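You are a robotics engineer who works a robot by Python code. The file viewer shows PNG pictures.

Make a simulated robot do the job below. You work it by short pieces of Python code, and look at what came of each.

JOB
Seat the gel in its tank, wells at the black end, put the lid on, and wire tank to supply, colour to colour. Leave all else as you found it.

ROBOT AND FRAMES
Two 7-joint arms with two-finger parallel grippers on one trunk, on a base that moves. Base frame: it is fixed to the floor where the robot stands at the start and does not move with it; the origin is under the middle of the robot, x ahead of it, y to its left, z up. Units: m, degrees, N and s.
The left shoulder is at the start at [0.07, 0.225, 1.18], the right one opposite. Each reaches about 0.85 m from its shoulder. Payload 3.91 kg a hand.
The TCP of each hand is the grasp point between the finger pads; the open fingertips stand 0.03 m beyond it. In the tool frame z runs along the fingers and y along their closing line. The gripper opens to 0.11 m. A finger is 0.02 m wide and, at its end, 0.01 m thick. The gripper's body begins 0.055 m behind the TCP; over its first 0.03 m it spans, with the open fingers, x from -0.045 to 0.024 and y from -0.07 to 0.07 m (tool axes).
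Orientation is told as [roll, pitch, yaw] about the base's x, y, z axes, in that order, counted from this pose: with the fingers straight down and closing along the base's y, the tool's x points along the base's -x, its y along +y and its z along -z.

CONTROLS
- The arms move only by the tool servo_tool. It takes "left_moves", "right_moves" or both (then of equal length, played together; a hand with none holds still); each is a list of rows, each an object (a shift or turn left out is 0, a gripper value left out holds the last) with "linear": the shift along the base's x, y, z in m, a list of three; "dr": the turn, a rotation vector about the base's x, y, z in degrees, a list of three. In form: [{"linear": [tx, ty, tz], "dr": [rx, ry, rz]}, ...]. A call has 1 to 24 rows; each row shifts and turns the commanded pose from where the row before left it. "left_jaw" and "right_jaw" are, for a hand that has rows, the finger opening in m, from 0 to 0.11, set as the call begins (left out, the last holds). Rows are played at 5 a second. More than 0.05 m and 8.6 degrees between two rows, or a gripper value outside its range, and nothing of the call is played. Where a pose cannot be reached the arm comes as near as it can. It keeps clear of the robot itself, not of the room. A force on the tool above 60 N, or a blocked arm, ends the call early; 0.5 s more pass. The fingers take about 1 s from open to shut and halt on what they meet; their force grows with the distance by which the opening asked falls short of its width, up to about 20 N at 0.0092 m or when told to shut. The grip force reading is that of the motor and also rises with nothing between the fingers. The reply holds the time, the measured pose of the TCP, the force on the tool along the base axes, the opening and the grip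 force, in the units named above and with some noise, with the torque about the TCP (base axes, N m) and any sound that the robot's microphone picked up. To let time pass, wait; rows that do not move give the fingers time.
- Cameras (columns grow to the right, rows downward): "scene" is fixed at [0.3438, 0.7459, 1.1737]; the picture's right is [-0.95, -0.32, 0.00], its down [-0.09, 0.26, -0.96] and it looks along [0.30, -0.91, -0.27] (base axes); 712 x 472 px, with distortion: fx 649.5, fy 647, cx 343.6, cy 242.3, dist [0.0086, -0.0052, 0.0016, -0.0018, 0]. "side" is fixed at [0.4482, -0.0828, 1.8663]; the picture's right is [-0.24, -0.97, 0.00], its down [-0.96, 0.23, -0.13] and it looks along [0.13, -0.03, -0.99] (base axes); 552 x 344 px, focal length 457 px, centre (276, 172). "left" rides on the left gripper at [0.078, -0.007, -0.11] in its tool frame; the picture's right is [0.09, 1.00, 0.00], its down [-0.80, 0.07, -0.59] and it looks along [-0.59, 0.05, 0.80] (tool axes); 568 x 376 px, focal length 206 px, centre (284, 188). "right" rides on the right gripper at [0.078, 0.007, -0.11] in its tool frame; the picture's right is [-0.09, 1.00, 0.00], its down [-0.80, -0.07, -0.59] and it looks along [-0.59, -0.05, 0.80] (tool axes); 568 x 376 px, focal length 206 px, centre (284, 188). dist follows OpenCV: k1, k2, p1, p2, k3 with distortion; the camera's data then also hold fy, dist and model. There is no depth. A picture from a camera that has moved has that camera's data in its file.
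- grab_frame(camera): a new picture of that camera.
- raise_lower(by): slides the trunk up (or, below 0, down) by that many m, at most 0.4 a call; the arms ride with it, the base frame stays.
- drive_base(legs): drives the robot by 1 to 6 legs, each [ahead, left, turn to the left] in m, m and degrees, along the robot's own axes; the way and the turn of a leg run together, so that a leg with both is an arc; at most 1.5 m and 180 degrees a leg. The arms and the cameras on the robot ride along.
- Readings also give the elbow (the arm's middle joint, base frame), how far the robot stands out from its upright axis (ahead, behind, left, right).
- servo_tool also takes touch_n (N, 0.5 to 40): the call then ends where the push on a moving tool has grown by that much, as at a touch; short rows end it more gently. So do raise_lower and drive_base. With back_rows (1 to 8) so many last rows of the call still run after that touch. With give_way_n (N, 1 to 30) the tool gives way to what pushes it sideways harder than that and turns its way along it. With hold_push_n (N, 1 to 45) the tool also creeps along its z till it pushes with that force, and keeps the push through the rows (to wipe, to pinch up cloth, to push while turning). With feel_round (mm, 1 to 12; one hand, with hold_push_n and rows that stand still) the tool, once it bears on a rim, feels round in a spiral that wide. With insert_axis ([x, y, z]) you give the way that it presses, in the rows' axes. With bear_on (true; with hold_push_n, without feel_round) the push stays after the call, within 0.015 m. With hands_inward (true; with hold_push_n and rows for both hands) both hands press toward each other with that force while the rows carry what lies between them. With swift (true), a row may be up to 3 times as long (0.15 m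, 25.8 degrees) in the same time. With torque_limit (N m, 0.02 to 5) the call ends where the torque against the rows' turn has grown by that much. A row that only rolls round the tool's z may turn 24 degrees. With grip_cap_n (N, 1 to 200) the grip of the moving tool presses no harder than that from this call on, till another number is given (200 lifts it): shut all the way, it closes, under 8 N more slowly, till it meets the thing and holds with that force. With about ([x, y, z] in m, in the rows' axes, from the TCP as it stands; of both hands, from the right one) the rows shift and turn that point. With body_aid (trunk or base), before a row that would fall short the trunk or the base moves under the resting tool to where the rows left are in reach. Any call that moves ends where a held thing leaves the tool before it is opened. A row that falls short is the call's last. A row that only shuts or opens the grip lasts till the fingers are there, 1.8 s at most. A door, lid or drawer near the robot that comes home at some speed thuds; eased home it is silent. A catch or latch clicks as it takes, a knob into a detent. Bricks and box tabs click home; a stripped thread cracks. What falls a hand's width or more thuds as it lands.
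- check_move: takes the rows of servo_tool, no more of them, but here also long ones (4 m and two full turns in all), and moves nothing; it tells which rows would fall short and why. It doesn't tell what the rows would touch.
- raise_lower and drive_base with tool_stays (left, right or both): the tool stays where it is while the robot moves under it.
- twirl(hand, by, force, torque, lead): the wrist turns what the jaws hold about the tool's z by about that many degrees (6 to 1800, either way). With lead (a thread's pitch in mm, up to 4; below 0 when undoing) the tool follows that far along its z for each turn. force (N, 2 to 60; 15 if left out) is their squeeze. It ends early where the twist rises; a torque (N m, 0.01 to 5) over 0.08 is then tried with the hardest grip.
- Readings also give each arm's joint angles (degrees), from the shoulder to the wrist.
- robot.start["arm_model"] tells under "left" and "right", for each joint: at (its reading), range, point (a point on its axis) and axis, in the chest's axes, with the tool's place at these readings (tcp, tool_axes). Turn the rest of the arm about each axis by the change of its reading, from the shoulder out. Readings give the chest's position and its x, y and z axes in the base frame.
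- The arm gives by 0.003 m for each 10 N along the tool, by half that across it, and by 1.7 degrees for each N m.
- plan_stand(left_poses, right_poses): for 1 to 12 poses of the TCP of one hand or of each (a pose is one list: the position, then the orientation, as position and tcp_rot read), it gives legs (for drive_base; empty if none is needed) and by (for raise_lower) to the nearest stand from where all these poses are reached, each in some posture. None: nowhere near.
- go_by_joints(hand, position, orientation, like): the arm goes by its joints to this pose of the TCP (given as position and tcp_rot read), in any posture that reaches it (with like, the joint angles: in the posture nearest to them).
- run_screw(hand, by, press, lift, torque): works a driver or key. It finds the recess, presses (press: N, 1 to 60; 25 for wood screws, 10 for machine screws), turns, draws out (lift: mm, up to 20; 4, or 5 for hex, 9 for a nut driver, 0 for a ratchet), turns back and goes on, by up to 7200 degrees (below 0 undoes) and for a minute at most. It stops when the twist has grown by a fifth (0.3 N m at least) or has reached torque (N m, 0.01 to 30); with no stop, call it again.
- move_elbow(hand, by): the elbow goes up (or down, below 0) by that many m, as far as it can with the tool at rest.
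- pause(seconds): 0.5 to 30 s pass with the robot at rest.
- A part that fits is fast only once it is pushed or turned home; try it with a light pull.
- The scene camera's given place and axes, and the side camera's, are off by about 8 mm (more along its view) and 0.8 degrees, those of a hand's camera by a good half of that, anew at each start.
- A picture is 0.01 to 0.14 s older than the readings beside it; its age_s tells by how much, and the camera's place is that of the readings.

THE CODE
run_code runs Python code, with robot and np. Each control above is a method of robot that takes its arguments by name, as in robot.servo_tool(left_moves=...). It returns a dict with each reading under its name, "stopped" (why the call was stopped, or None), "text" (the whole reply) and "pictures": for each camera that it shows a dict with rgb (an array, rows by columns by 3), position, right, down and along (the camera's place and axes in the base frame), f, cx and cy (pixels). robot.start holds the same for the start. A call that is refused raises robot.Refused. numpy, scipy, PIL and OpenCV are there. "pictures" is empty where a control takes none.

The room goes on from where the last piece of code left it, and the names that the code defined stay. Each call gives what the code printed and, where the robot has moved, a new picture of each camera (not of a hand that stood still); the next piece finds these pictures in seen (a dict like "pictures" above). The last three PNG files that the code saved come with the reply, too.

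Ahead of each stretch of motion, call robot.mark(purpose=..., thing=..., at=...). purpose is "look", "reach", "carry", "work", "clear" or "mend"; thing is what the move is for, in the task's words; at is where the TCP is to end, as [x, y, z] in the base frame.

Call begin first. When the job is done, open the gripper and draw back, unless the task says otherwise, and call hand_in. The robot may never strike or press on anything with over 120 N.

Request:
begin()

```text
The code runs in /workdir/runs/start0.
clock: 0.0
left_position: [0.4381, -0.0679, 1.1007]
left_tcp_rot: [0.1, 0.1, 0.0]
left_ft_force: [-0.7, 0.1, -0.2]
left_wrist_torque: [0.05, -0.01, 0.0]
left_width: 0.11
left_grip_force: 0.0
left_joint angles: [150.3, -6.4, -128.0, 91.8, -38.9, 58.2, -164.9]
left_elbow: [0.2283, 0.1758, 1.4315]
right_position: [0.3859, -0.48, 1.0605]
right_tcp_rot: [0.0, 0.1, 0.0]
right_ft_force: [-0.6, 0.6, 0.3]
right_wrist_torque: [-0.03, 0.01, 0.02]
right_width: 0.1102
right_grip_force: 0.0
right_joint angles: [0.7, 121.3, 0.7, 103.4, -83.2, 30.5, 105.3]
right_elbow: [0.0854, -0.4804, 1.3361]
trunk travel left (down, up): [-0.675, 0.265]
robot x, y, heading: [-0.0015, -0.0005, -0.3]
stands out: [0.487, 0.265, 0.283, 0.558]
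chest position: [0.0034, -0.003, 1.1796]
chest axes: [[1.0, 0.0, -0.0032], [0.0, 1.0, 0.0024], [0.0032, -0.0024, 1.0]]
at 0 s; pictures: scene, right, left, side
```

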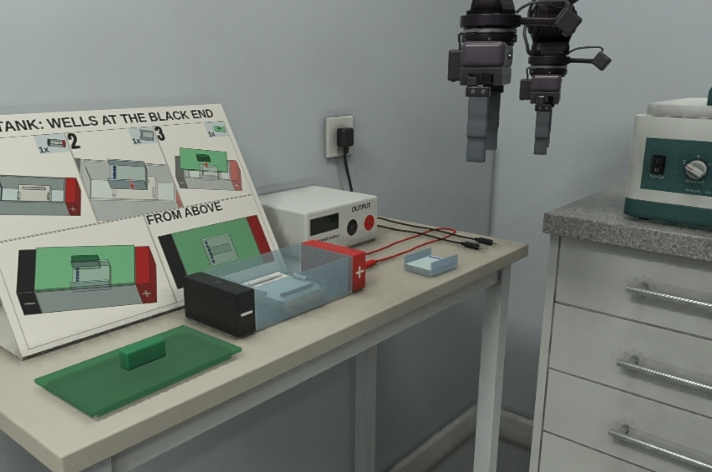

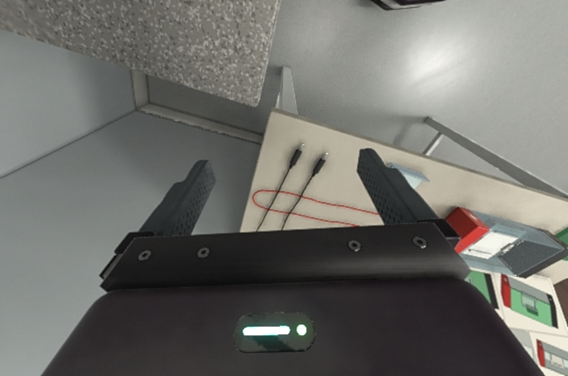

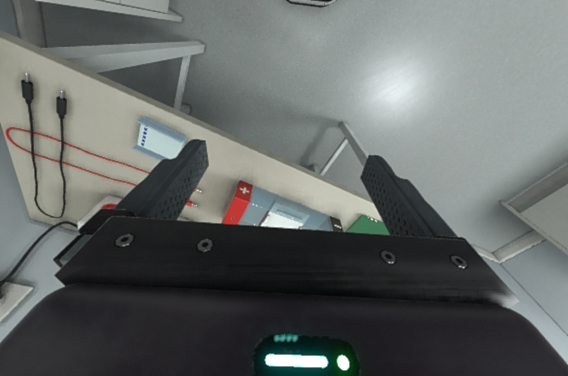

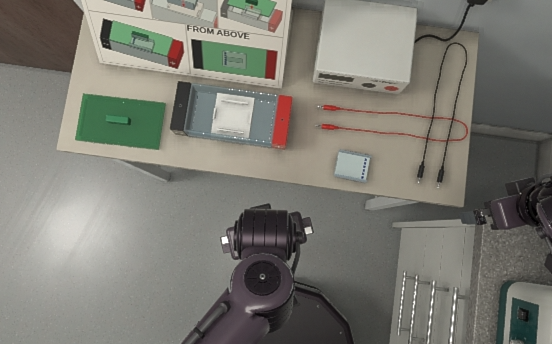

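```python
from PIL import Image
import cv2
print(robot.start.keys())
P=robot.start['pictures']
for k,v in P.items():
    print(k,{a:(b if a!='rgb' else b.shape) for a,b in v.items()})
def crop(pic,box,s,name):
    im=Image.fromarray(pic['rgb']).crop(box)
    im=im.resize((int(im.width*s),int(im.height*s)),Image.BICUBIC); im.save(name)
crop(P['scene'],(0,90,300,370),4,'a.png')
crop(P['scene'],(170,170,520,350),4,'b.png')
crop(P['side'],(50,0,490,220),3.2,'c.png')
print(robot.start['arm_model'])
```

```text
dict_keys(['stopped', 'text', 'clock', 'left_position', 'left_tcp_rot', 'left_ft_force', 'left_wrist_torque', 'left_width', 'left_grip_force', 'left_joint angles', 'left_elbow', 'right_position', 'right_tcp_rot', 'right_ft_force', 'right_wrist_torque', 'right_width', 'right_grip_force', 'right_joint angles', 'right_elbow', 'trunk travel left (down, up)', 'robot x, y, heading', 'stands out', 'chest position', 'chest axes', 'pictures', 'arm_model'])
scene {'position': array([0.3438, 0.7459, 1.1737]), 'right': array([-0.9489, -0.3157,  0.    ]), 'down': array([-0.0855,  0.257 , -0.9626]), 'along': array([ 0.3039, -0.9134, -0.2709]), 'f': 649.5, 'cx': 343.6, 'cy': 242.3, 'fy': 647.0, 'dist': array([ 0.0086, -0.0052,  0.0016, -0.0018,  0.    ]), 'model': 'radial', 'age_s': 0.107, 'rgb': (472, 712, 3)}
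right {'position': array([ 0.3063, -0.4721,  1.1703]), 'right': array([0.0882, 0.9961, 0.0011]), 'down': array([ 0.8013, -0.0716,  0.5939]), 'along': array([ 0.5917, -0.0515, -0.8045]), 'f': 205.7, 'cx': 284.0, 'cy': 188.0, 'age_s': 0.028, 'rgb': (376, 568, 3)}
left {'position': array([ 0.3624, -0.0758,  1.208 ]), 'right': array([-0.0893,  0.996 ,  0.002 ]), 'down': array([0.8026, 0.0708, 0.5923]), 'along': array([ 0.5898,  0.0545, -0.8057]), 'f': 205.7, 'cx': 284.0, 'cy': 188.0, 'age_s': 0.038, 'rgb': (376, 568, 3)}
side {'position': array([ 0.4482, -0.0828,  1.8663]), 'right': array([-0.2359, -0.9718,  0.    ]), 'down': array([-0.9636,  0.2339, -0.1294]), 'along': array([ 0.1258, -0.0305, -0.9916]), 'f': 457.4, 'cx': 276.0, 'cy': 172.0, 'age_s': 0.069, 'rgb': (344, 552, 3)}
{'left': {'at': [150.34, -6.45, -128.0, 91.78, -38.89, 58.23, -164.86], 'range': [[-66.0, 170.0], [-23.0, 147.0], [-147.0, 147.0], [2.0, 144.0], [-84.0, 84.0], [-115.0, 115.0], [-172.0, 172.0]], 'point': [[0.0662, 0.1578, 0.0], [0.0662, 0.2278, -0.0001], [0.1102, 0.2179, 0.0777], [0.2228, 0.1791, 0.2519], [0.3688, -0.0459, 0.1536], [0.4305, -0.0627, 0.1144], [0.4308, -0.0629, 0.0594]], 'axis': [[0.0, -1.0, 0.0024], [-0.8706, 0.0012, 0.492], [-0.4889, 0.1102, -0.8653], [0.72, 0.611, -0.329], [-0.504, 0.1346, -0.8531], [0.261, 0.9653, -0.0019], [-0.005, 0.0033, 1.0]], 'slides': [False, False, False, False, False, False, False], 'tcp': [0.4315, -0.0633, -0.0755], 'tool_axes': [[-1.0, -0.0002, -0.005], [-0.0002, 1.0, -0.0033], [0.005, -0.0033, -1.0]]}, 'right': {'at': [0.65, 121.26, 0.66, 103.41, -83.23, 30.52, 105.3], 'range': [[-66.0, 170.0], [-23.0, 147.0], [-147.0, 147.0], [2.0, 144.0], [-84.0, 84.0], [-115.0, 115.0], [-172.0, 172.0]], 'point': [[0.0662, -0.1522, 0.0008], [0.0662, -0.2222, 0.0009],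 [0.0655, -0.299, 0.0478], [0.0839, -0.4781, 0.1577], [0.3661, -0.4366, 0.1403], [0.3765, -0.4736, 0.0759], [0.3768, -0.4738, 0.0209]], 'axis': [[0.0, -1.0, 0.0024], [-0.9999, 0.0, -0.0146], [-0.0076, -0.8536, 0.5209], [-0.0239, 0.5209, 0.8533], [0.2244, -0.829, 0.5123], [0.9646, 0.2637, 0.0042], [0.0054, -0.0039, -1.0]], 'slides': [False, False, False, False, False, False, False], 'tcp': [0.3775, -0.4744, -0.1141], 'tool_axes': [[-1.0, 0.0002, -0.0054], [0.0002, 1.0, -0.0039], [0.0054, -0.0039, -1.0]]}}
at 0 s; pictures: a.png, b.png, c.png
```

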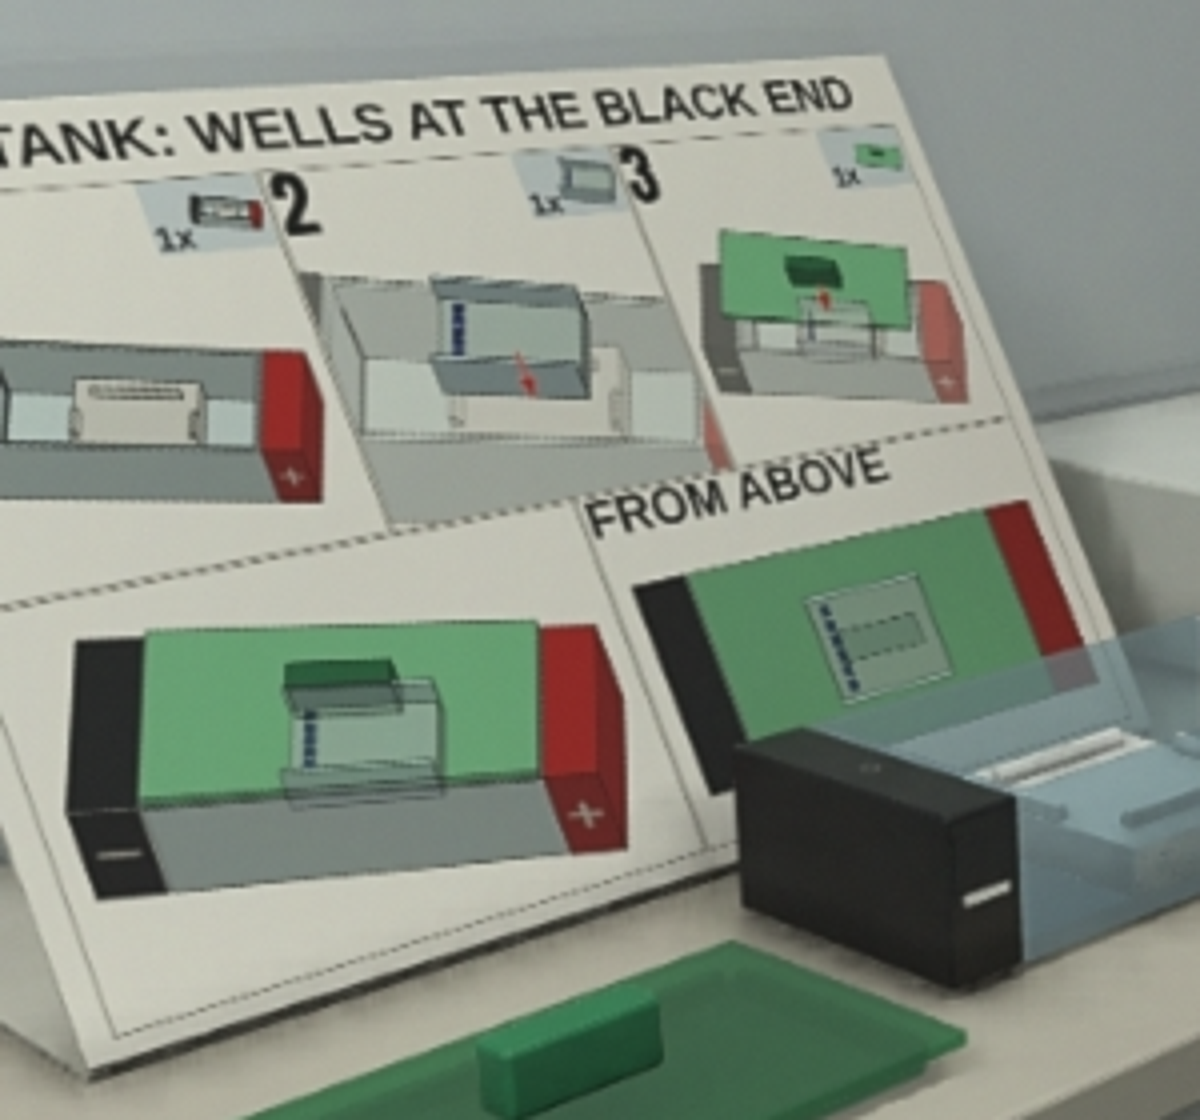

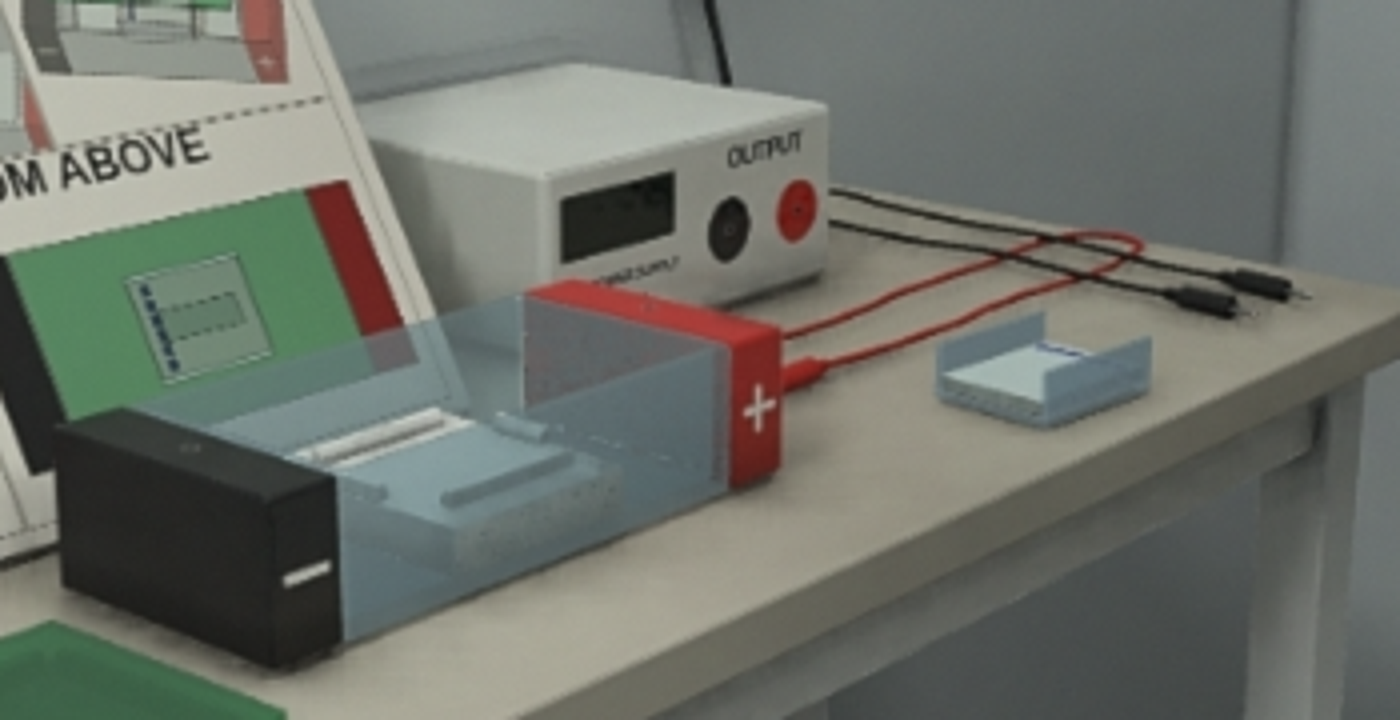

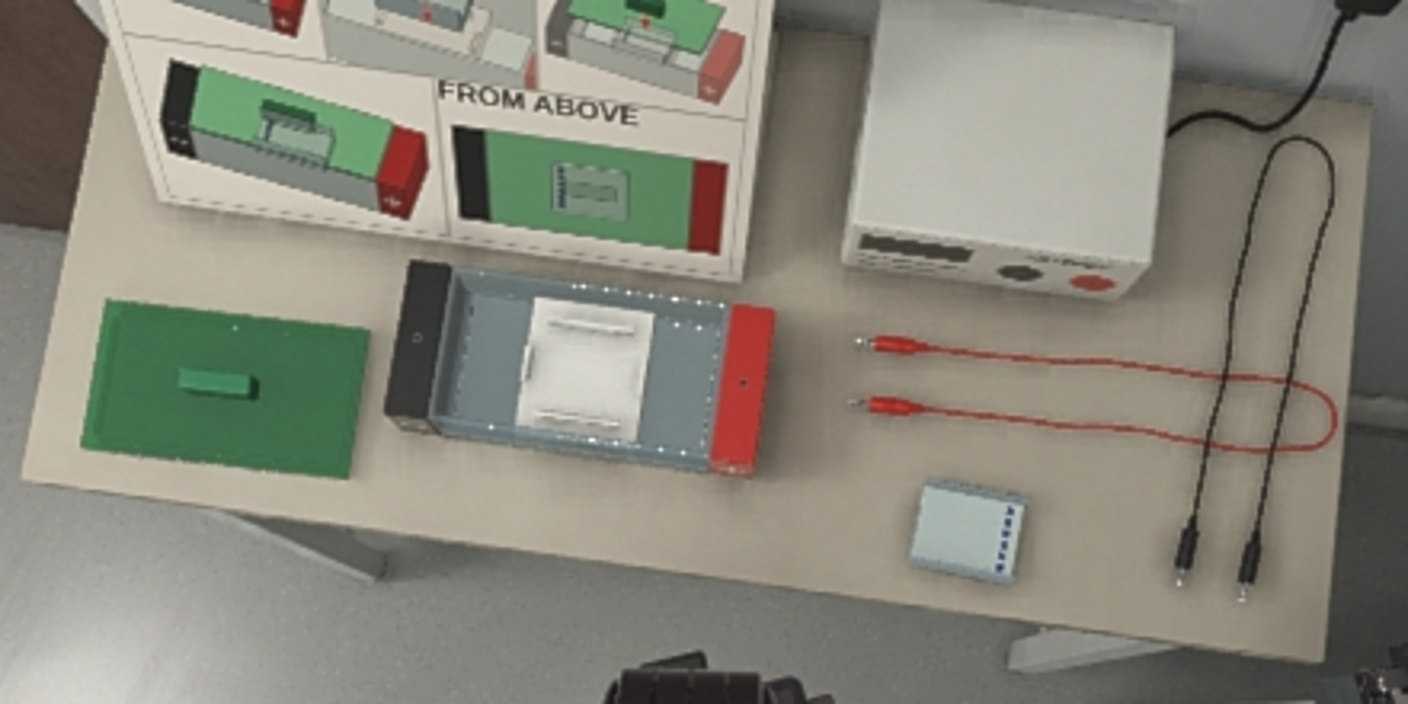

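```python
def avg(cam,n=8):
    fr=[robot.grab_frame(camera=cam) for _ in range(n)]
    ps=[f['pictures'][cam] for f in fr]
    p=dict(ps[-1]); p['rgb']=np.clip(np.mean([q['rgb'].astype(float) for q in ps],0)+.5,0,255).astype(np.uint8)
    for k in ['position','right','down','along']:
        p[k]=np.mean([q[k] for q in ps],0)
    return p
A0={c:avg(c,10) for c in ['scene','side','left','right']}
def zoom(pic,box,s,name,grid=10,pts=None,gam=1.0):
    from PIL import ImageDraw
    rgb=pic['rgb']
    if gam!=1.0: rgb=(255*(rgb/255.)**gam).astype(np.uint8)
    im=Image.fromarray(rgb).crop(box)
    im=im.resize((int(im.width*s),int(im.height*s)),Image.BICUBIC)
    d=ImageDraw.Draw(im)
    x0,y0,x1,y1=box
    if grid:
        for x in range((x0+grid-1)//grid*grid,x1,grid):
            X=(x-x0+.5)*s; d.line([X,0,X,8],fill=(255,255,0)); d.text((X+2,8),str(x),fill=(255,255,0))
            for y in range((y0+grid-1)//grid*grid,y1,grid):
                Y=(y-y0+.5)*s; d.point([(X,Y),(X+1,Y),(X,Y+1),(X+1,Y+1)],fill=(255,0,255))
        for y in range((y0+grid-1)//grid*grid,y1,grid):
            Y=(y-y0+.5)*s; d.line([0,Y,8,Y],fill=(255,255,0)); d.text((10,Y-5),str(y),fill=(255,255,0))
    if pts is not None:
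        for (u,v) in pts:
            X=(u-x0+.5)*s;Y=(v-y0+.5)*s
            d.line([X-5,Y,X+5,Y],fill=(0,255,255)); d.line([X,Y-5,X,Y+5],fill=(0,255,255))
    im.save(name)
zoom(A0['side'],(160,70,310,160),9,'a.png')
zoom(A0['side'],(305,70,480,200),8,'b.png')
zoom(A0['scene'],(175,230,385,345),7,'c.png')
```

```text
at 0 s; pictures: a.png, b.png, c.png
```

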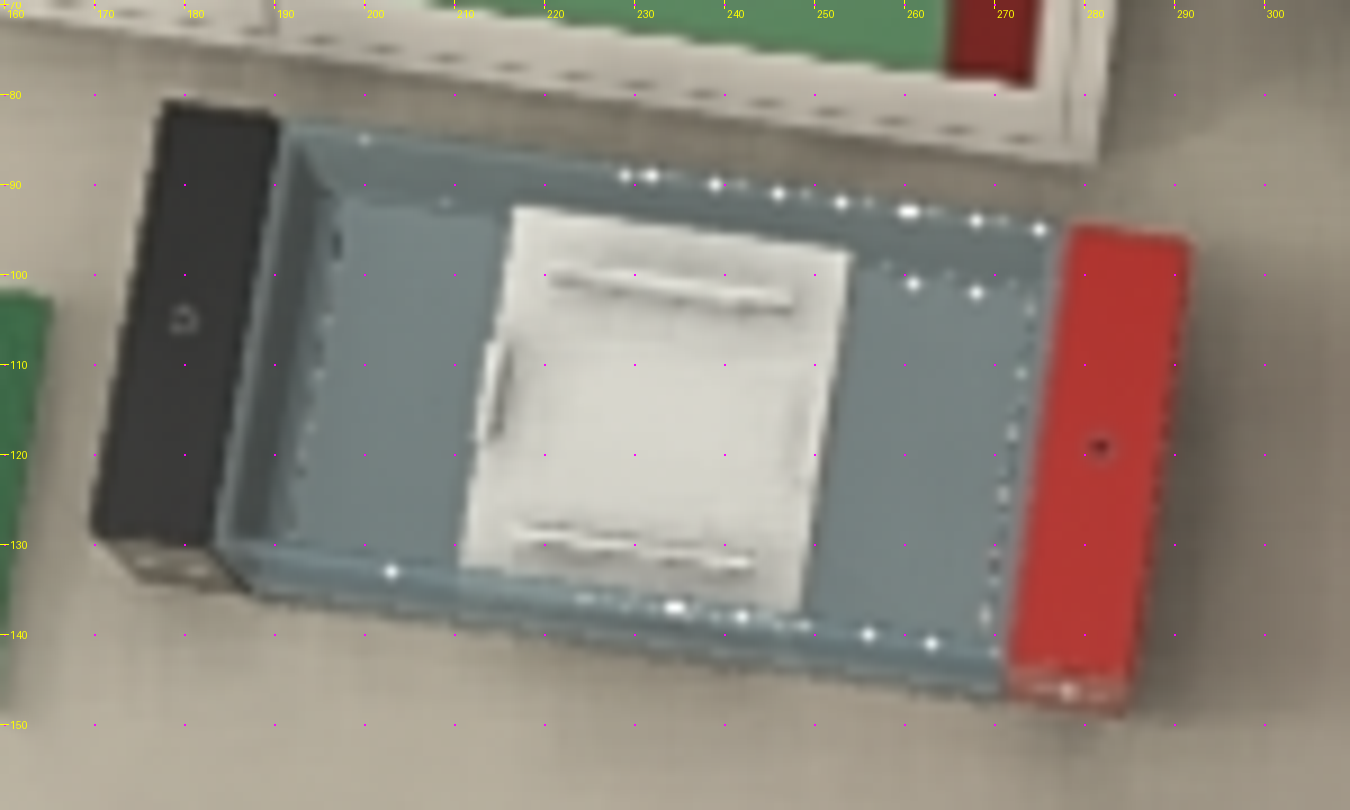

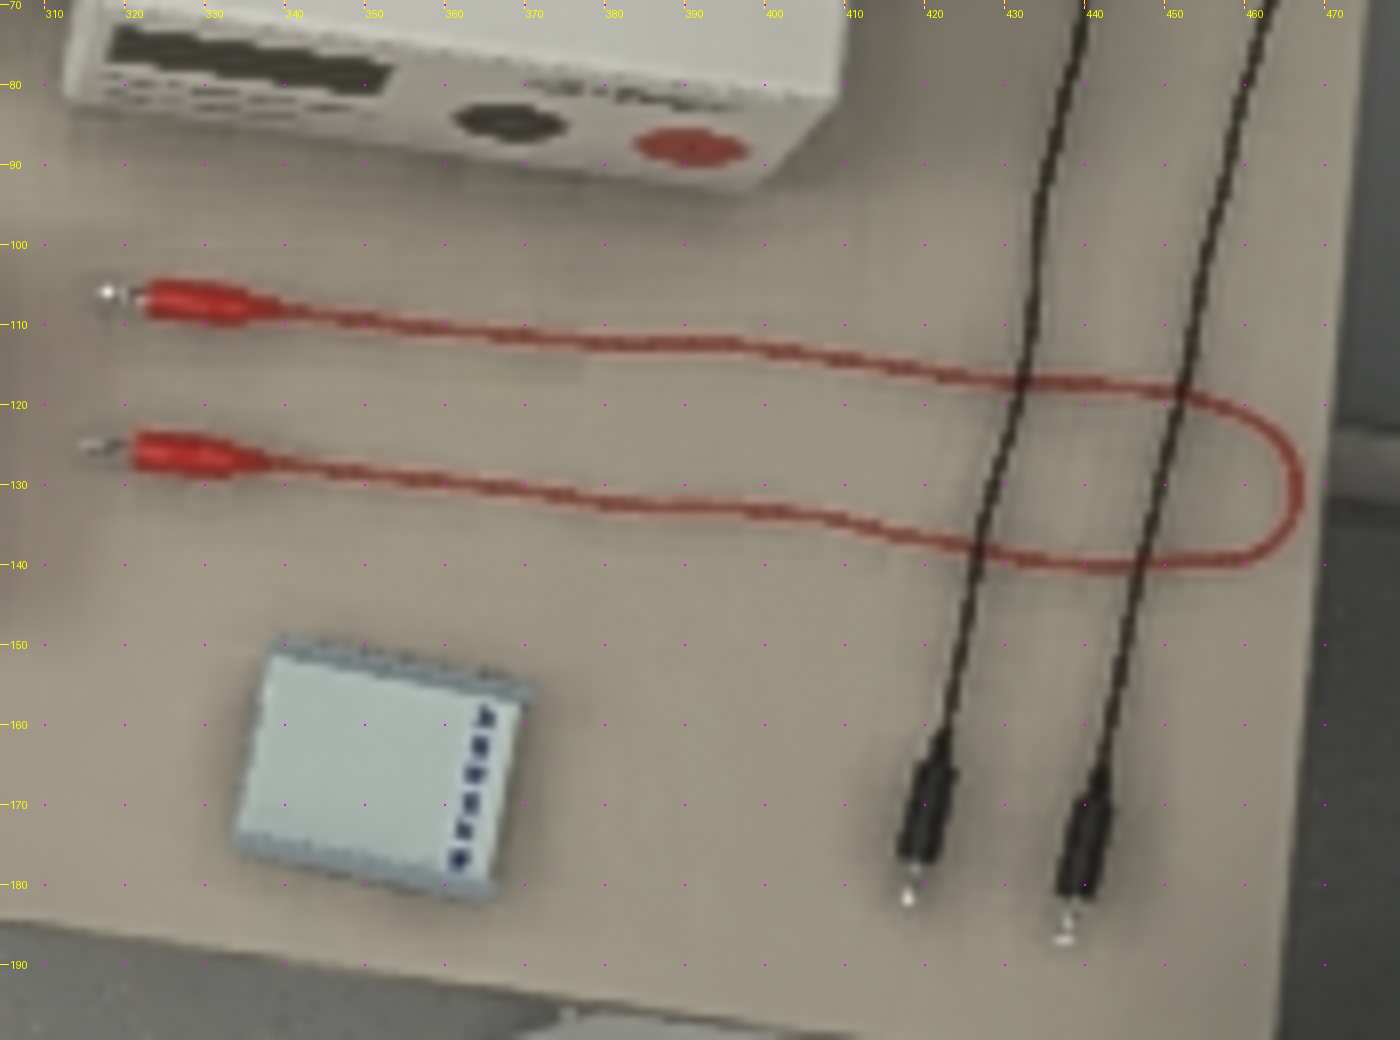

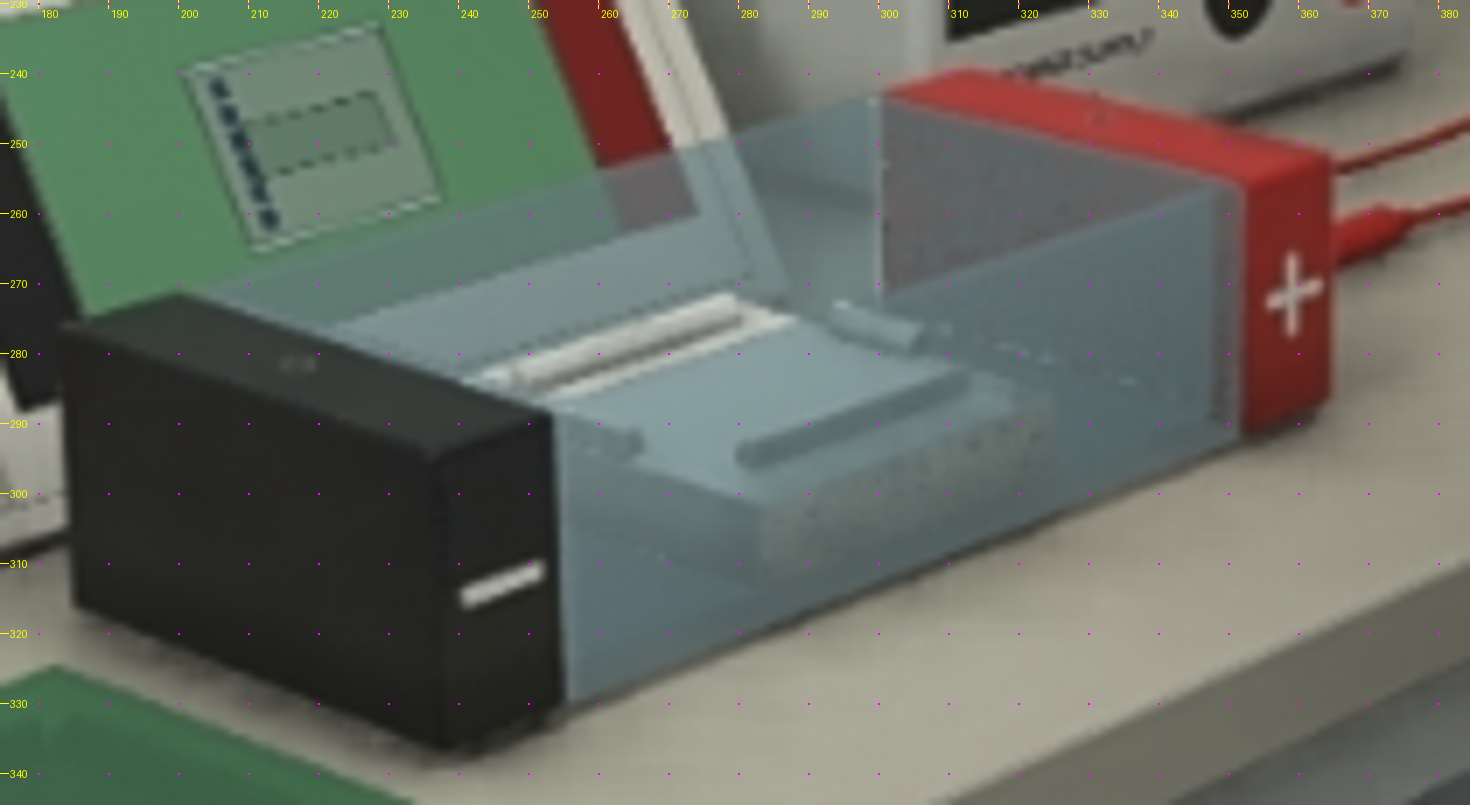

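```python
zoom(A0['scene'],(295,180,535,285),6,'a.png')
zoom(A0['left'],(0,60,280,240),5,'b.png')
zoom(A0['right'],(235,100,568,300),4.4,'c.png')
```

```text
at 0 s; pictures: a.png, b.png, c.png
```

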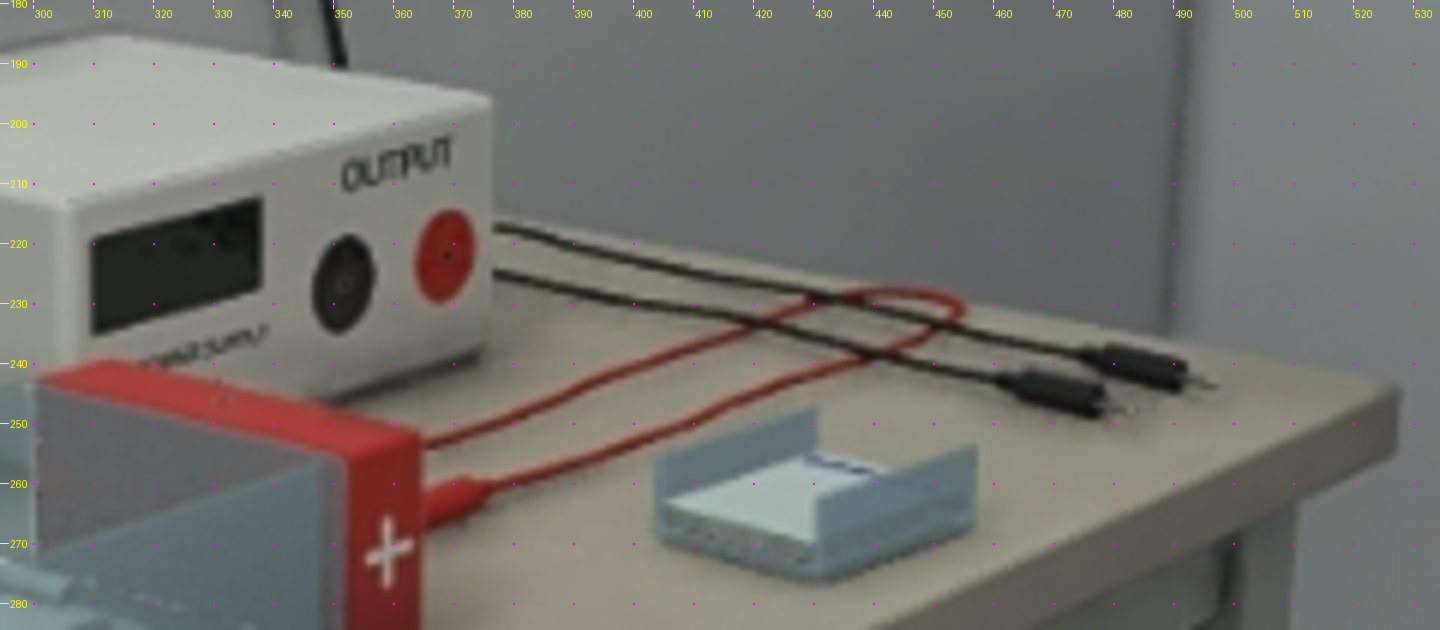

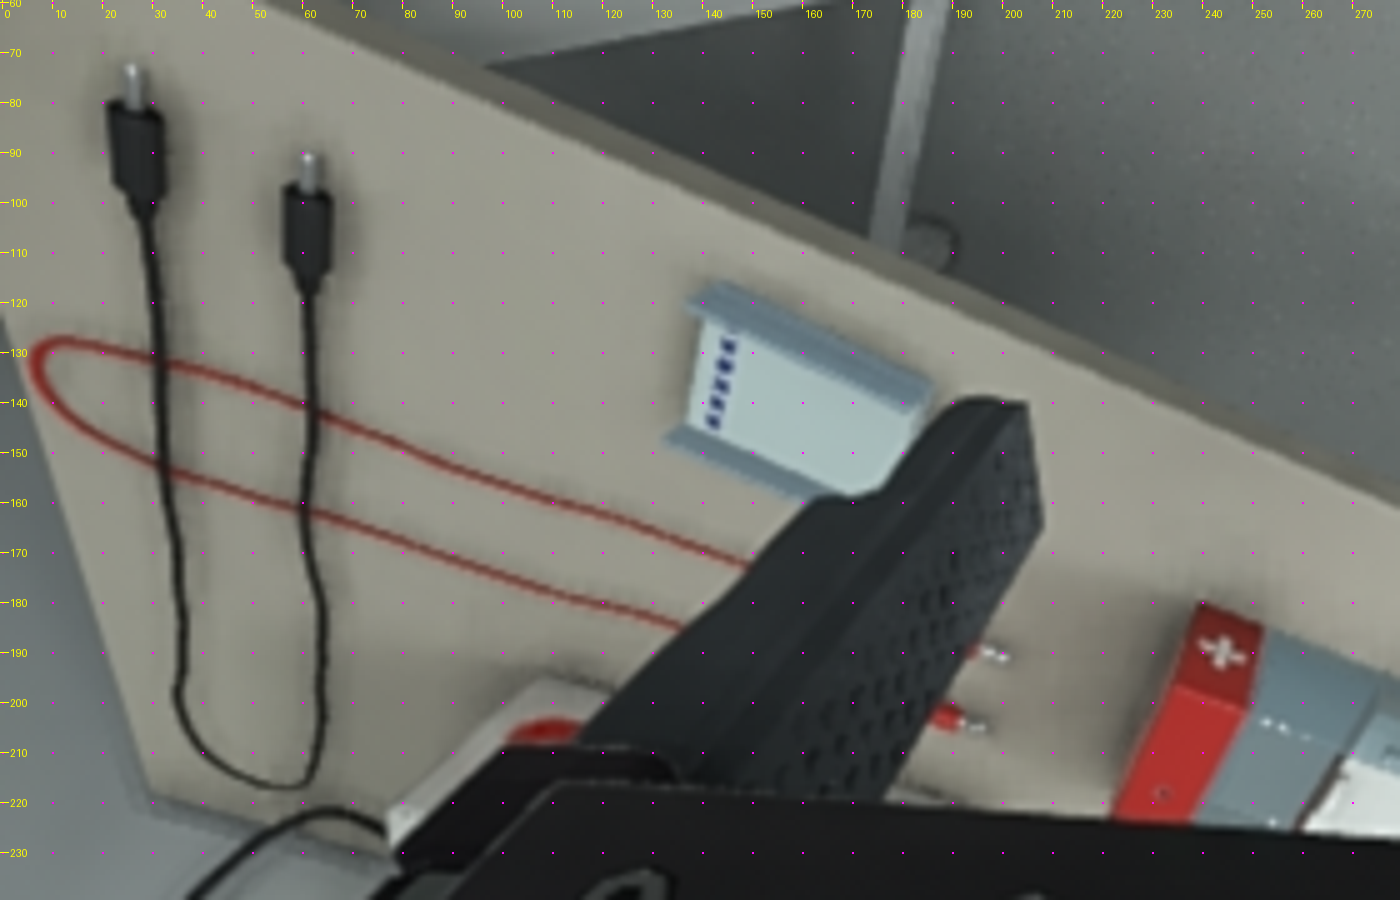

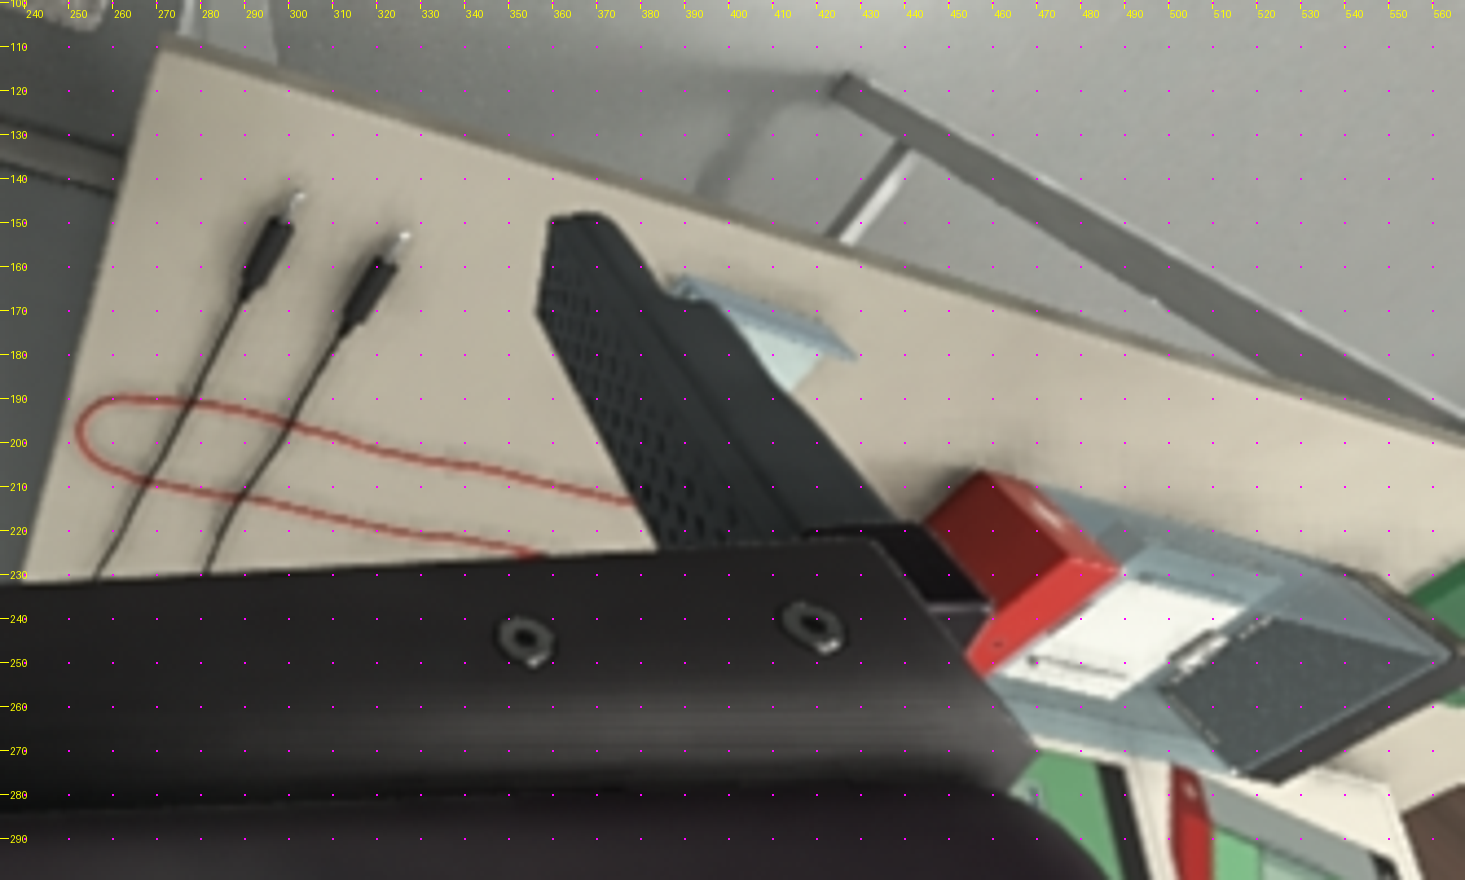

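```python
zoom(A0['scene'],(25,315,255,430),6,'a.png')
zoom(A0['side'],(50,80,180,165),10,'b.png')
zoom(A0['side'],(300,0,490,100),7,'c.png')
```

```text
at 0 s; pictures: a.png, b.png, c.png
```

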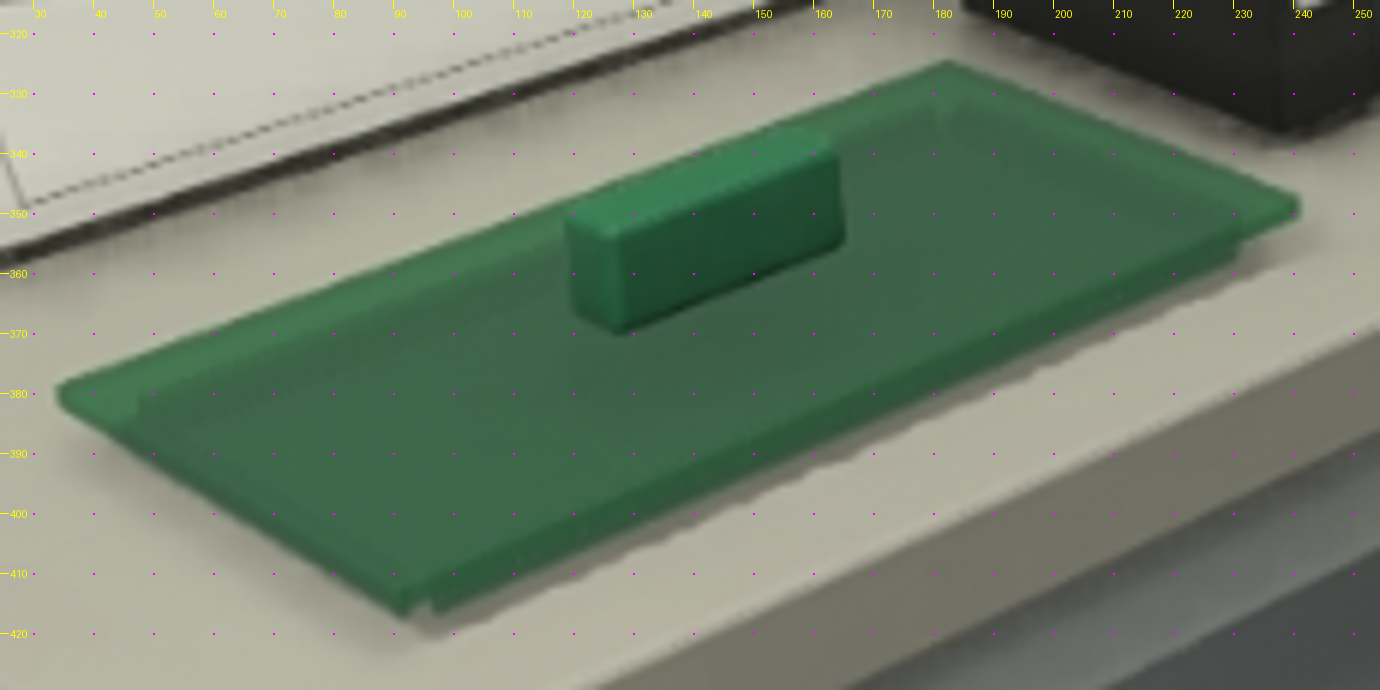

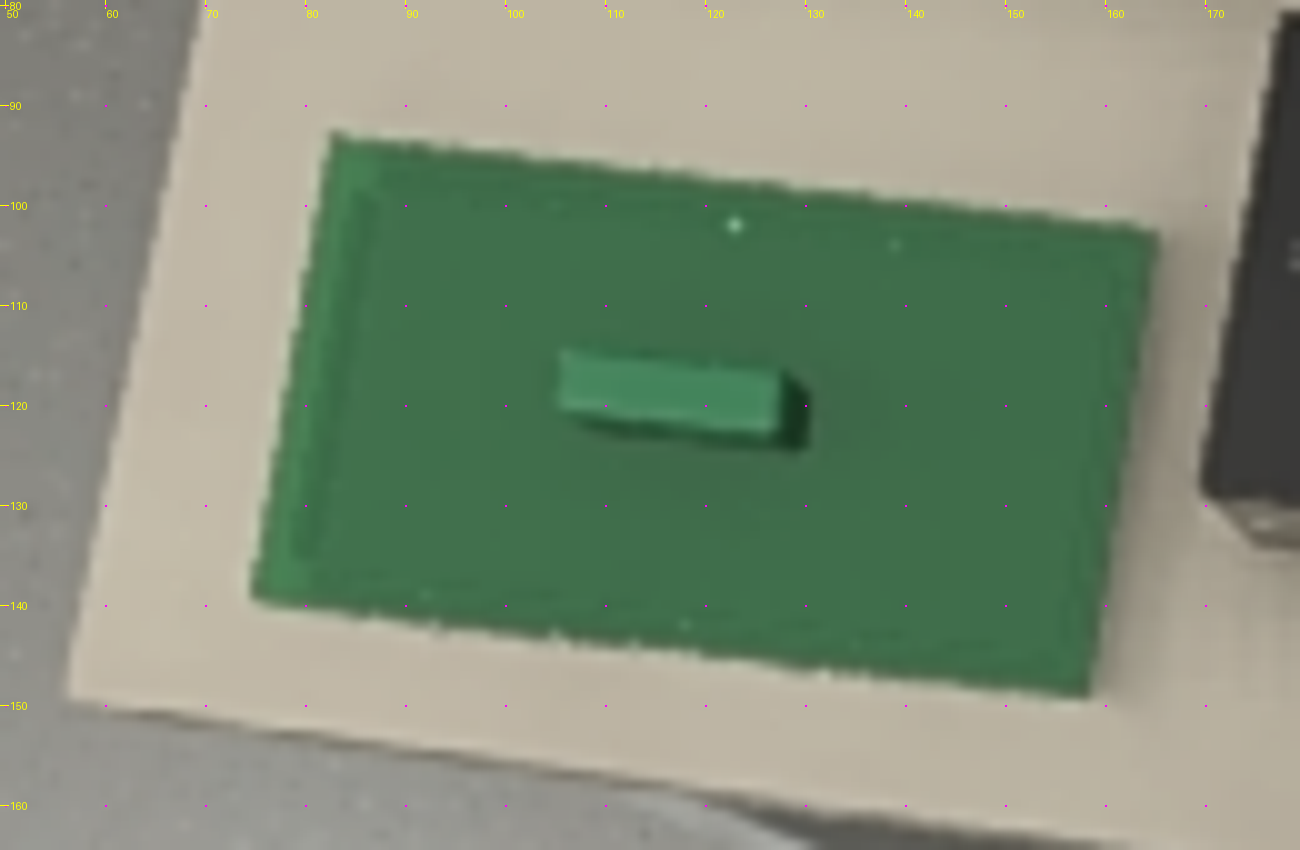

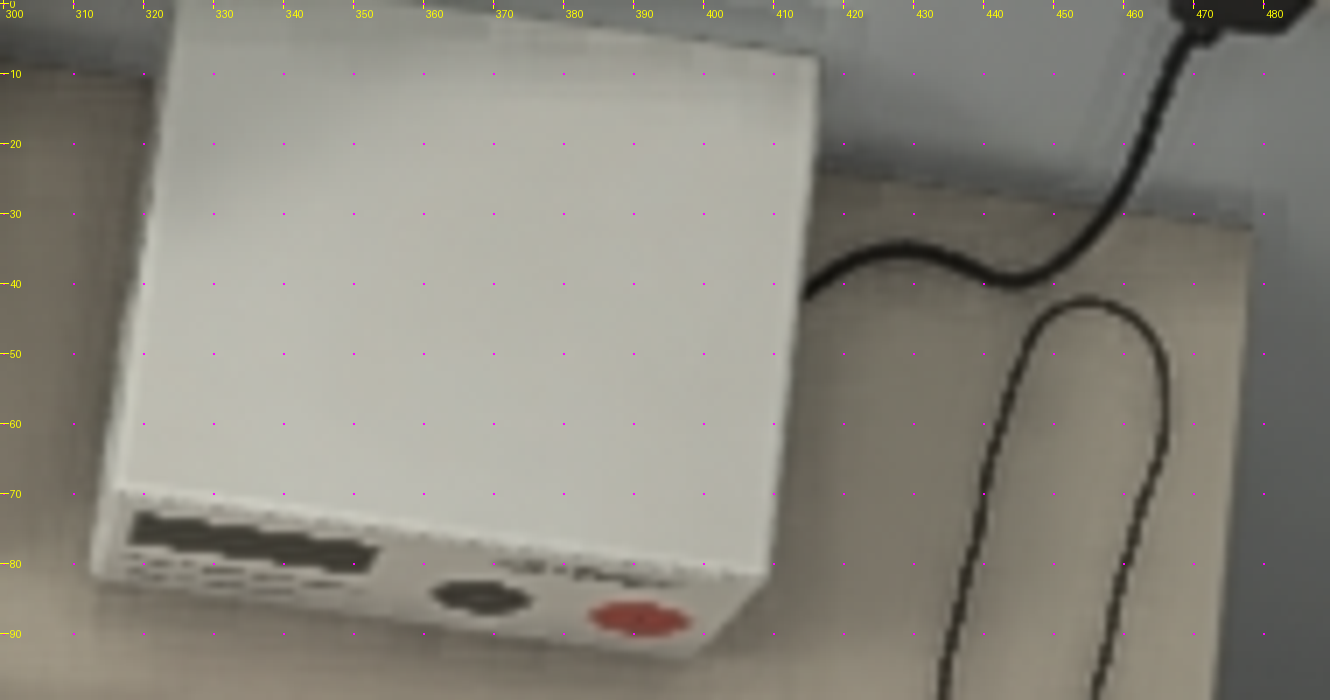

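```python
from scipy.spatial.transform import Rotation as Rot
from scipy.optimize import least_squares
np.set_printoptions(precision=4,suppress=True,linewidth=160)
def camRt(p):
    R=np.stack([p['right'],p['down'],p['along']],1)
    U,_,Vt=np.linalg.svd(R); return U@Vt,np.array(p['position'],float)
CAL={c:np.zeros(6) for c in ['scene','side','left','right']}
def pose(p,cam,cal=None):
    R,t=camRt(p); d=(CAL if cal is None else cal)[cam]
    return R@Rot.from_rotvec(d[3:]).as_matrix(), t+R@d[:3]
def proj(p,cam,X,cal=None):
    R,t=pose(p,cam,cal); X=np.atleast_2d(X); c=(X-t)@R
    x=c[:,0]/c[:,2]; y=c[:,1]/c[:,2]
    if 'dist' in p:
        k1,k2,p1,p2,k3=p['dist']; r2=x*x+y*y; k=1+k1*r2+k2*r2*r2+k3*r2**3
        x,y=x*k+2*p1*x*y+p2*(r2+2*x*x), y*k+p1*(r2+2*y*y)+2*p2*x*y
    return np.stack([p['f']*x+p['cx']-.5,p.get('fy',p['f'])*y+p['cy']-.5],1)
def ray(p,cam,uv,cal=None):
    R,t=pose(p,cam,cal)
    x=(uv[0]+.5-p['cx'])/p['f']; y=(uv[1]+.5-p['cy'])/p.get('fy',p['f'])
    if 'dist' in p:
        x,y=cv2.undistortPoints(np.array([[[x,y]]],float),np.eye(3),np.array(p['dist'],float))[0,0]
    d=R@np.array([x,y,1.]); return t,d/np.linalg.norm(d)
def onz(p,cam,uv,z):
    t,d=ray(p,cam,uv); return t+d*(z-t[2])/d[2]
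def tri(rs):
    A=sum(np.eye(3)-np.outer(d,d) for t,d in rs); b=sum((np.eye(3)-np.outer(d,d))@t for t,d in rs)
    return np.linalg.solve(A,b)
VIEWS={'sc0':(A0['scene'],'scene'),'sd0':(A0['side'],'side'),'l0':(A0['left'],'left'),'r0':(A0['right'],'right')}
OBS={
'sd0':dict(sockB=(180,105),sockR=(281.7,119),Bfo=(177.5,80.7),Bfi=(190.6,82.6),Bno=(169.5,129),Bni=(183.3,130.5),
 Rfi=(278.2,94.4),Rfo=(291.7,96.2),Rni=(271.5,143),Rno=(285.6,144.6),supB=(368.2,84.7),supR=(390.9,87.9),
 Sfr=(409.2,82),Sbr=(416.4,7.6),Sfl=(315.5,69.3),Tfr=(478.3,32.2),Atip=(417.8,182.3),Btip=(437.5,187.3),
 Af=(432.2,117.3),Bf=(452.2,118.7),An=(426.6,138.3),Bn=(447,140),Lfl=(82.5,92.6),Lfr=(165.4,102.4),Lnr=(158.3,149.3),Lnl=(74.5,139.3),Lh=(116.3,118.5),
 rn=(314.5,125),rf=(316.5,105.8),w1=(361.8,176.8),w6=(365.2,159.2),Tnr=(463.5,206.5)),
'sc0':dict(sockB=(217,281.3),sockR=(331.6,246),Bfo=(183.2,275.7),Bfi=(200,271.2),Bno=(236.6,294.6),Bni=(253.5,288.7),
 Rfi=(300.5,242.5),Rfo=(312.5,239.2),Rni=(352,255.7),Rno=(364.7,251.4),supB=(351.7,226.7),supR=(368.8,222),
 Sfr=(376.3,195.6),Sbr=(312,185.2),Sfl=(305.5,214),Tnr=(527.8,243.7),Atip=(484,248.2),Btip=(497.3,243.8),
 Af=(421.5,233),Bf=(433,229),An=(441,238.5),Bn=(451.5,233.5),Lfl=(33.8,379),Lfr=(182.3,324.4),Lnr=(241,347.5),Lnl=(91.5,414),Lh=(141.5,344.5)),
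'l0':dict(Atip=(61.2,90.3),Btip=(25.8,72.3),Af=(60.5,161.7),Bf=(31.8,152.7),An=(62,141.3),Bn=(31.5,132),sockR=(232.2,218.2),Rni=(249.2,201),Rno=(233.8,196.4),
 Tfr=(29.5,218),rn=(201,190.8),rf=(196.8,205),w1=(145.4,128.6),w6=(142.2,143.8)),
'r0':dict(Atip=(326.8,152.5),Btip=(303,143.5),An=(300.4,196),Bn=(278,191),Af=(289,212),Bf=(268,208.6),Tnr=(270.7,109.5),sockR=(461.2,245.8),Rno=(477.5,226.3),Rni=(488.5,229))}
KNOWN={}
def bundle(verbose=True,sig=0.5):
    global CAL,PT
    names=sorted({n for v in OBS.values() for n in v if sum(n in w for w in OBS.values())>=2 and n not in KNOWN})
    cams=list(CAL)
    X0=np.array([tri([ray(*VIEWS[v],OBS[v][n]) for v in OBS if n in OBS[v]]) for n in names])
    def res(x,det=False):
        cal={c:x[6*i:6*i+6] for i,c in enumerate(cams)}
        X=dict(zip(names,x[24:].reshape(-1,3))); X.update(KNOWN)
        r=[];D={}
        for v,o in OBS.items():
            ns=[n for n in o if n in X]
            if not ns: continue
            e=proj(*VIEWS[v],np.array([X[n] for n in ns]),cal)-np.array([o[n] for n in ns]); r.append(e.ravel()/sig); D[v]=dict(zip(ns,e))
        for c in cams:
            k=1 if c in('scene','side') else .55
            r.append(cal[c]/(k*np.array([.005,.005,.008,.008,.008,.008])))
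        return (cal,X,D) if det else np.concatenate(r)
    s=least_squares(res,np.concatenate([np.concatenate([CAL[c] for c in cams]),X0.ravel()]),loss='soft_l1',f_scale=2,x_scale=.01)
    CAL,PT,D=res(s.x,True)
    if verbose:
        for c in cams: print(c,CAL[c][:3]*1000,np.degrees(CAL[c][3:]))
        for n in names: print(n,PT[n],{v:np.round(D[v][n],1).tolist() for v in D if n in D[v]})
    return D
_=bundle()
zoom(A0['scene'],(440,60,570,170),9,'a.png')
```

```text
scene [ 0.9629 -5.5091 -0.4078] [ 0.4103 -0.3739 -0.0473]
side [-4.0814  0.3721  1.1164] [-0.5023  0.2879  0.3441]
left [-0.2344  1.7839  5.5686] [-0.1871 -0.0173  0.0246]
right [-0.9273 -2.6817 -2.0792] [ 0.0508  0.0956 -0.1016]
Af [ 0.5997 -0.486   0.8552] {'sd0': [0.1, 0.6], 'sc0': [-1.1, 0.2], 'l0': [-0.3, -0.4], 'r0': [0.1, 0.4]}
An [ 0.5565 -0.4607  0.8549] {'sd0': [0.3, 0.6], 'sc0': [-1.3, -0.2], 'l0': [-0.1, 0.1], 'r0': [0.1, -0.6]}
Atip [ 0.4665 -0.4133  0.8564] {'sd0': [0.2, 0.3], 'sc0': [-0.1, -0.2], 'l0': [0.2, 0.1], 'r0': [-0.1, -0.1]}
Bf [ 0.5851 -0.5289  0.8552] {'sd0': [0.1, 0.9], 'sc0': [-1.0, -0.1], 'l0': [-0.0, -0.0], 'r0': [-0.1, -0.1]}
Bfi [0.7921 0.0199 0.911 ] {'sd0': [-0.2, -0.2], 'sc0': [0.2, 0.1]}
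Bfo [0.8019 0.0459 0.9118] {'sd0': [0.1, 0.1], 'sc0': [-0.1, -0.0]}
Bn [ 0.5421 -0.5036  0.8552] {'sd0': [0.0, 0.5], 'sc0': [-0.6, -0.0], 'l0': [-0.1, -0.2], 'r0': [-0.0, 0.2]}
Bni [0.6939 0.0583 0.9099] {'sd0': [-0.2, -0.3], 'sc0': [0.2, 0.1]}
Bno [0.7032 0.0856 0.9105] {'sd0': [0.0, 0.0], 'sc0': [-0.0, -0.0]}
Btip [ 0.446  -0.4527  0.8563] {'sd0': [0.1, -0.1], 'sc0': [0.4, -0.3], 'l0': [0.1, 0.6], 'r0': [-0.1, -0.6]}
Lfl [0.8447 0.2657 0.8634] {'sd0': [-0.1, -0.1], 'sc0': [0.0, 0.0]}
Lfr [0.7786 0.09   0.8635] {'sd0': [-0.3, -0.4], 'sc0': [0.3, 0.1]}
Lh [0.7606 0.1976 0.885 ] {'sd0': [0.1, 0.2], 'sc0': [-0.1, -0.0]}
Lnl [0.7427 0.303  0.8621] {'sd0': [0.5, 0.6], 'sc0': [-0.3, -0.1]}
Lnr [0.6774 0.1279 0.8631] {'sd0': [-0.1, -0.1], 'sc0': [0.1, 0.0]}
Rfi [ 0.7202 -0.1569  0.9113] {'sd0': [0.1, 0.2], 'sc0': [-0.2, -0.0]}
Rfo [ 0.7104 -0.1839  0.9105] {'sd0': [-0.1, -0.1], 'sc0': [0.1, 0.0]}
Rni [ 0.6226 -0.1176  0.9093] {'sd0': [0.0, -0.4], 'sc0': [0.2, 0.5], 'l0': [-0.4, 0.3], 'r0': [0.4, -0.1]}
Rno [ 0.6115 -0.1445  0.9108] {'sd0': [-0.5, -0.1], 'sc0': [0.2, -0.4], 'l0': [0.1, -0.1], 'r0': [-0.3, -0.1]}
Sbr [ 0.8283 -0.4872  0.9385] {'sd0': [-0.3, -0.6], 'sc0': [0.7, 0.1]}
Sfl [ 0.7468 -0.2443  0.9362] {'sd0': [0.2, 0.2], 'sc0': [-0.2, -0.1]}
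Sfr [ 0.6741 -0.4273  0.9377] {'sd0': [-0.2, -0.5], 'sc0': [0.5, 0.1]}
Tfr [ 0.7703 -0.6486  0.8514] {'sd0': [-0.2, -0.1], 'l0': [-0.1, -0.1]}
Tnr [ 0.3916 -0.4994  0.8482] {'sd0': [-0.1, -0.3], 'sc0': [1.3, 0.2], 'r0': [0.0, 0.5]}
rf [ 0.689  -0.24    0.8574] {'sd0': [0.6, 0.1], 'l0': [0.5, 0.2]}
rn [ 0.6471 -0.2246  0.8578] {'sd0': [0.7, 0.1], 'l0': [0.5, 0.2]}
sockB [0.7484 0.0524 0.9119] {'sd0': [0.0, 0.0], 'sc0': [-0.0, -0.0]}
sockR [ 0.6665 -0.1508  0.912 ] {'sd0': [-0.0, 0.0], 'sc0': [-0.1, 0.0], 'l0': [-0.1, -0.3], 'r0': [0.0, 0.3]}
supB [ 0.7005 -0.3555  0.8913] {'sd0': [-0.1, -0.2], 'sc0': [0.2, 0.0]}
supR [ 0.6816 -0.4021  0.8911] {'sd0': [-0.1, -0.2], 'sc0': [0.2, 0.0]}
w1 [ 0.5094 -0.2903  0.8749] {'sd0': [-0.8, -0.5], 'l0': [-0.3, -0.4]}
w6 [ 0.5446 -0.3122  0.8626] {'sd0': [0.1, 0.1], 'l0': [0.0, 0.0]}
at 0 s; pictures: a.png
```

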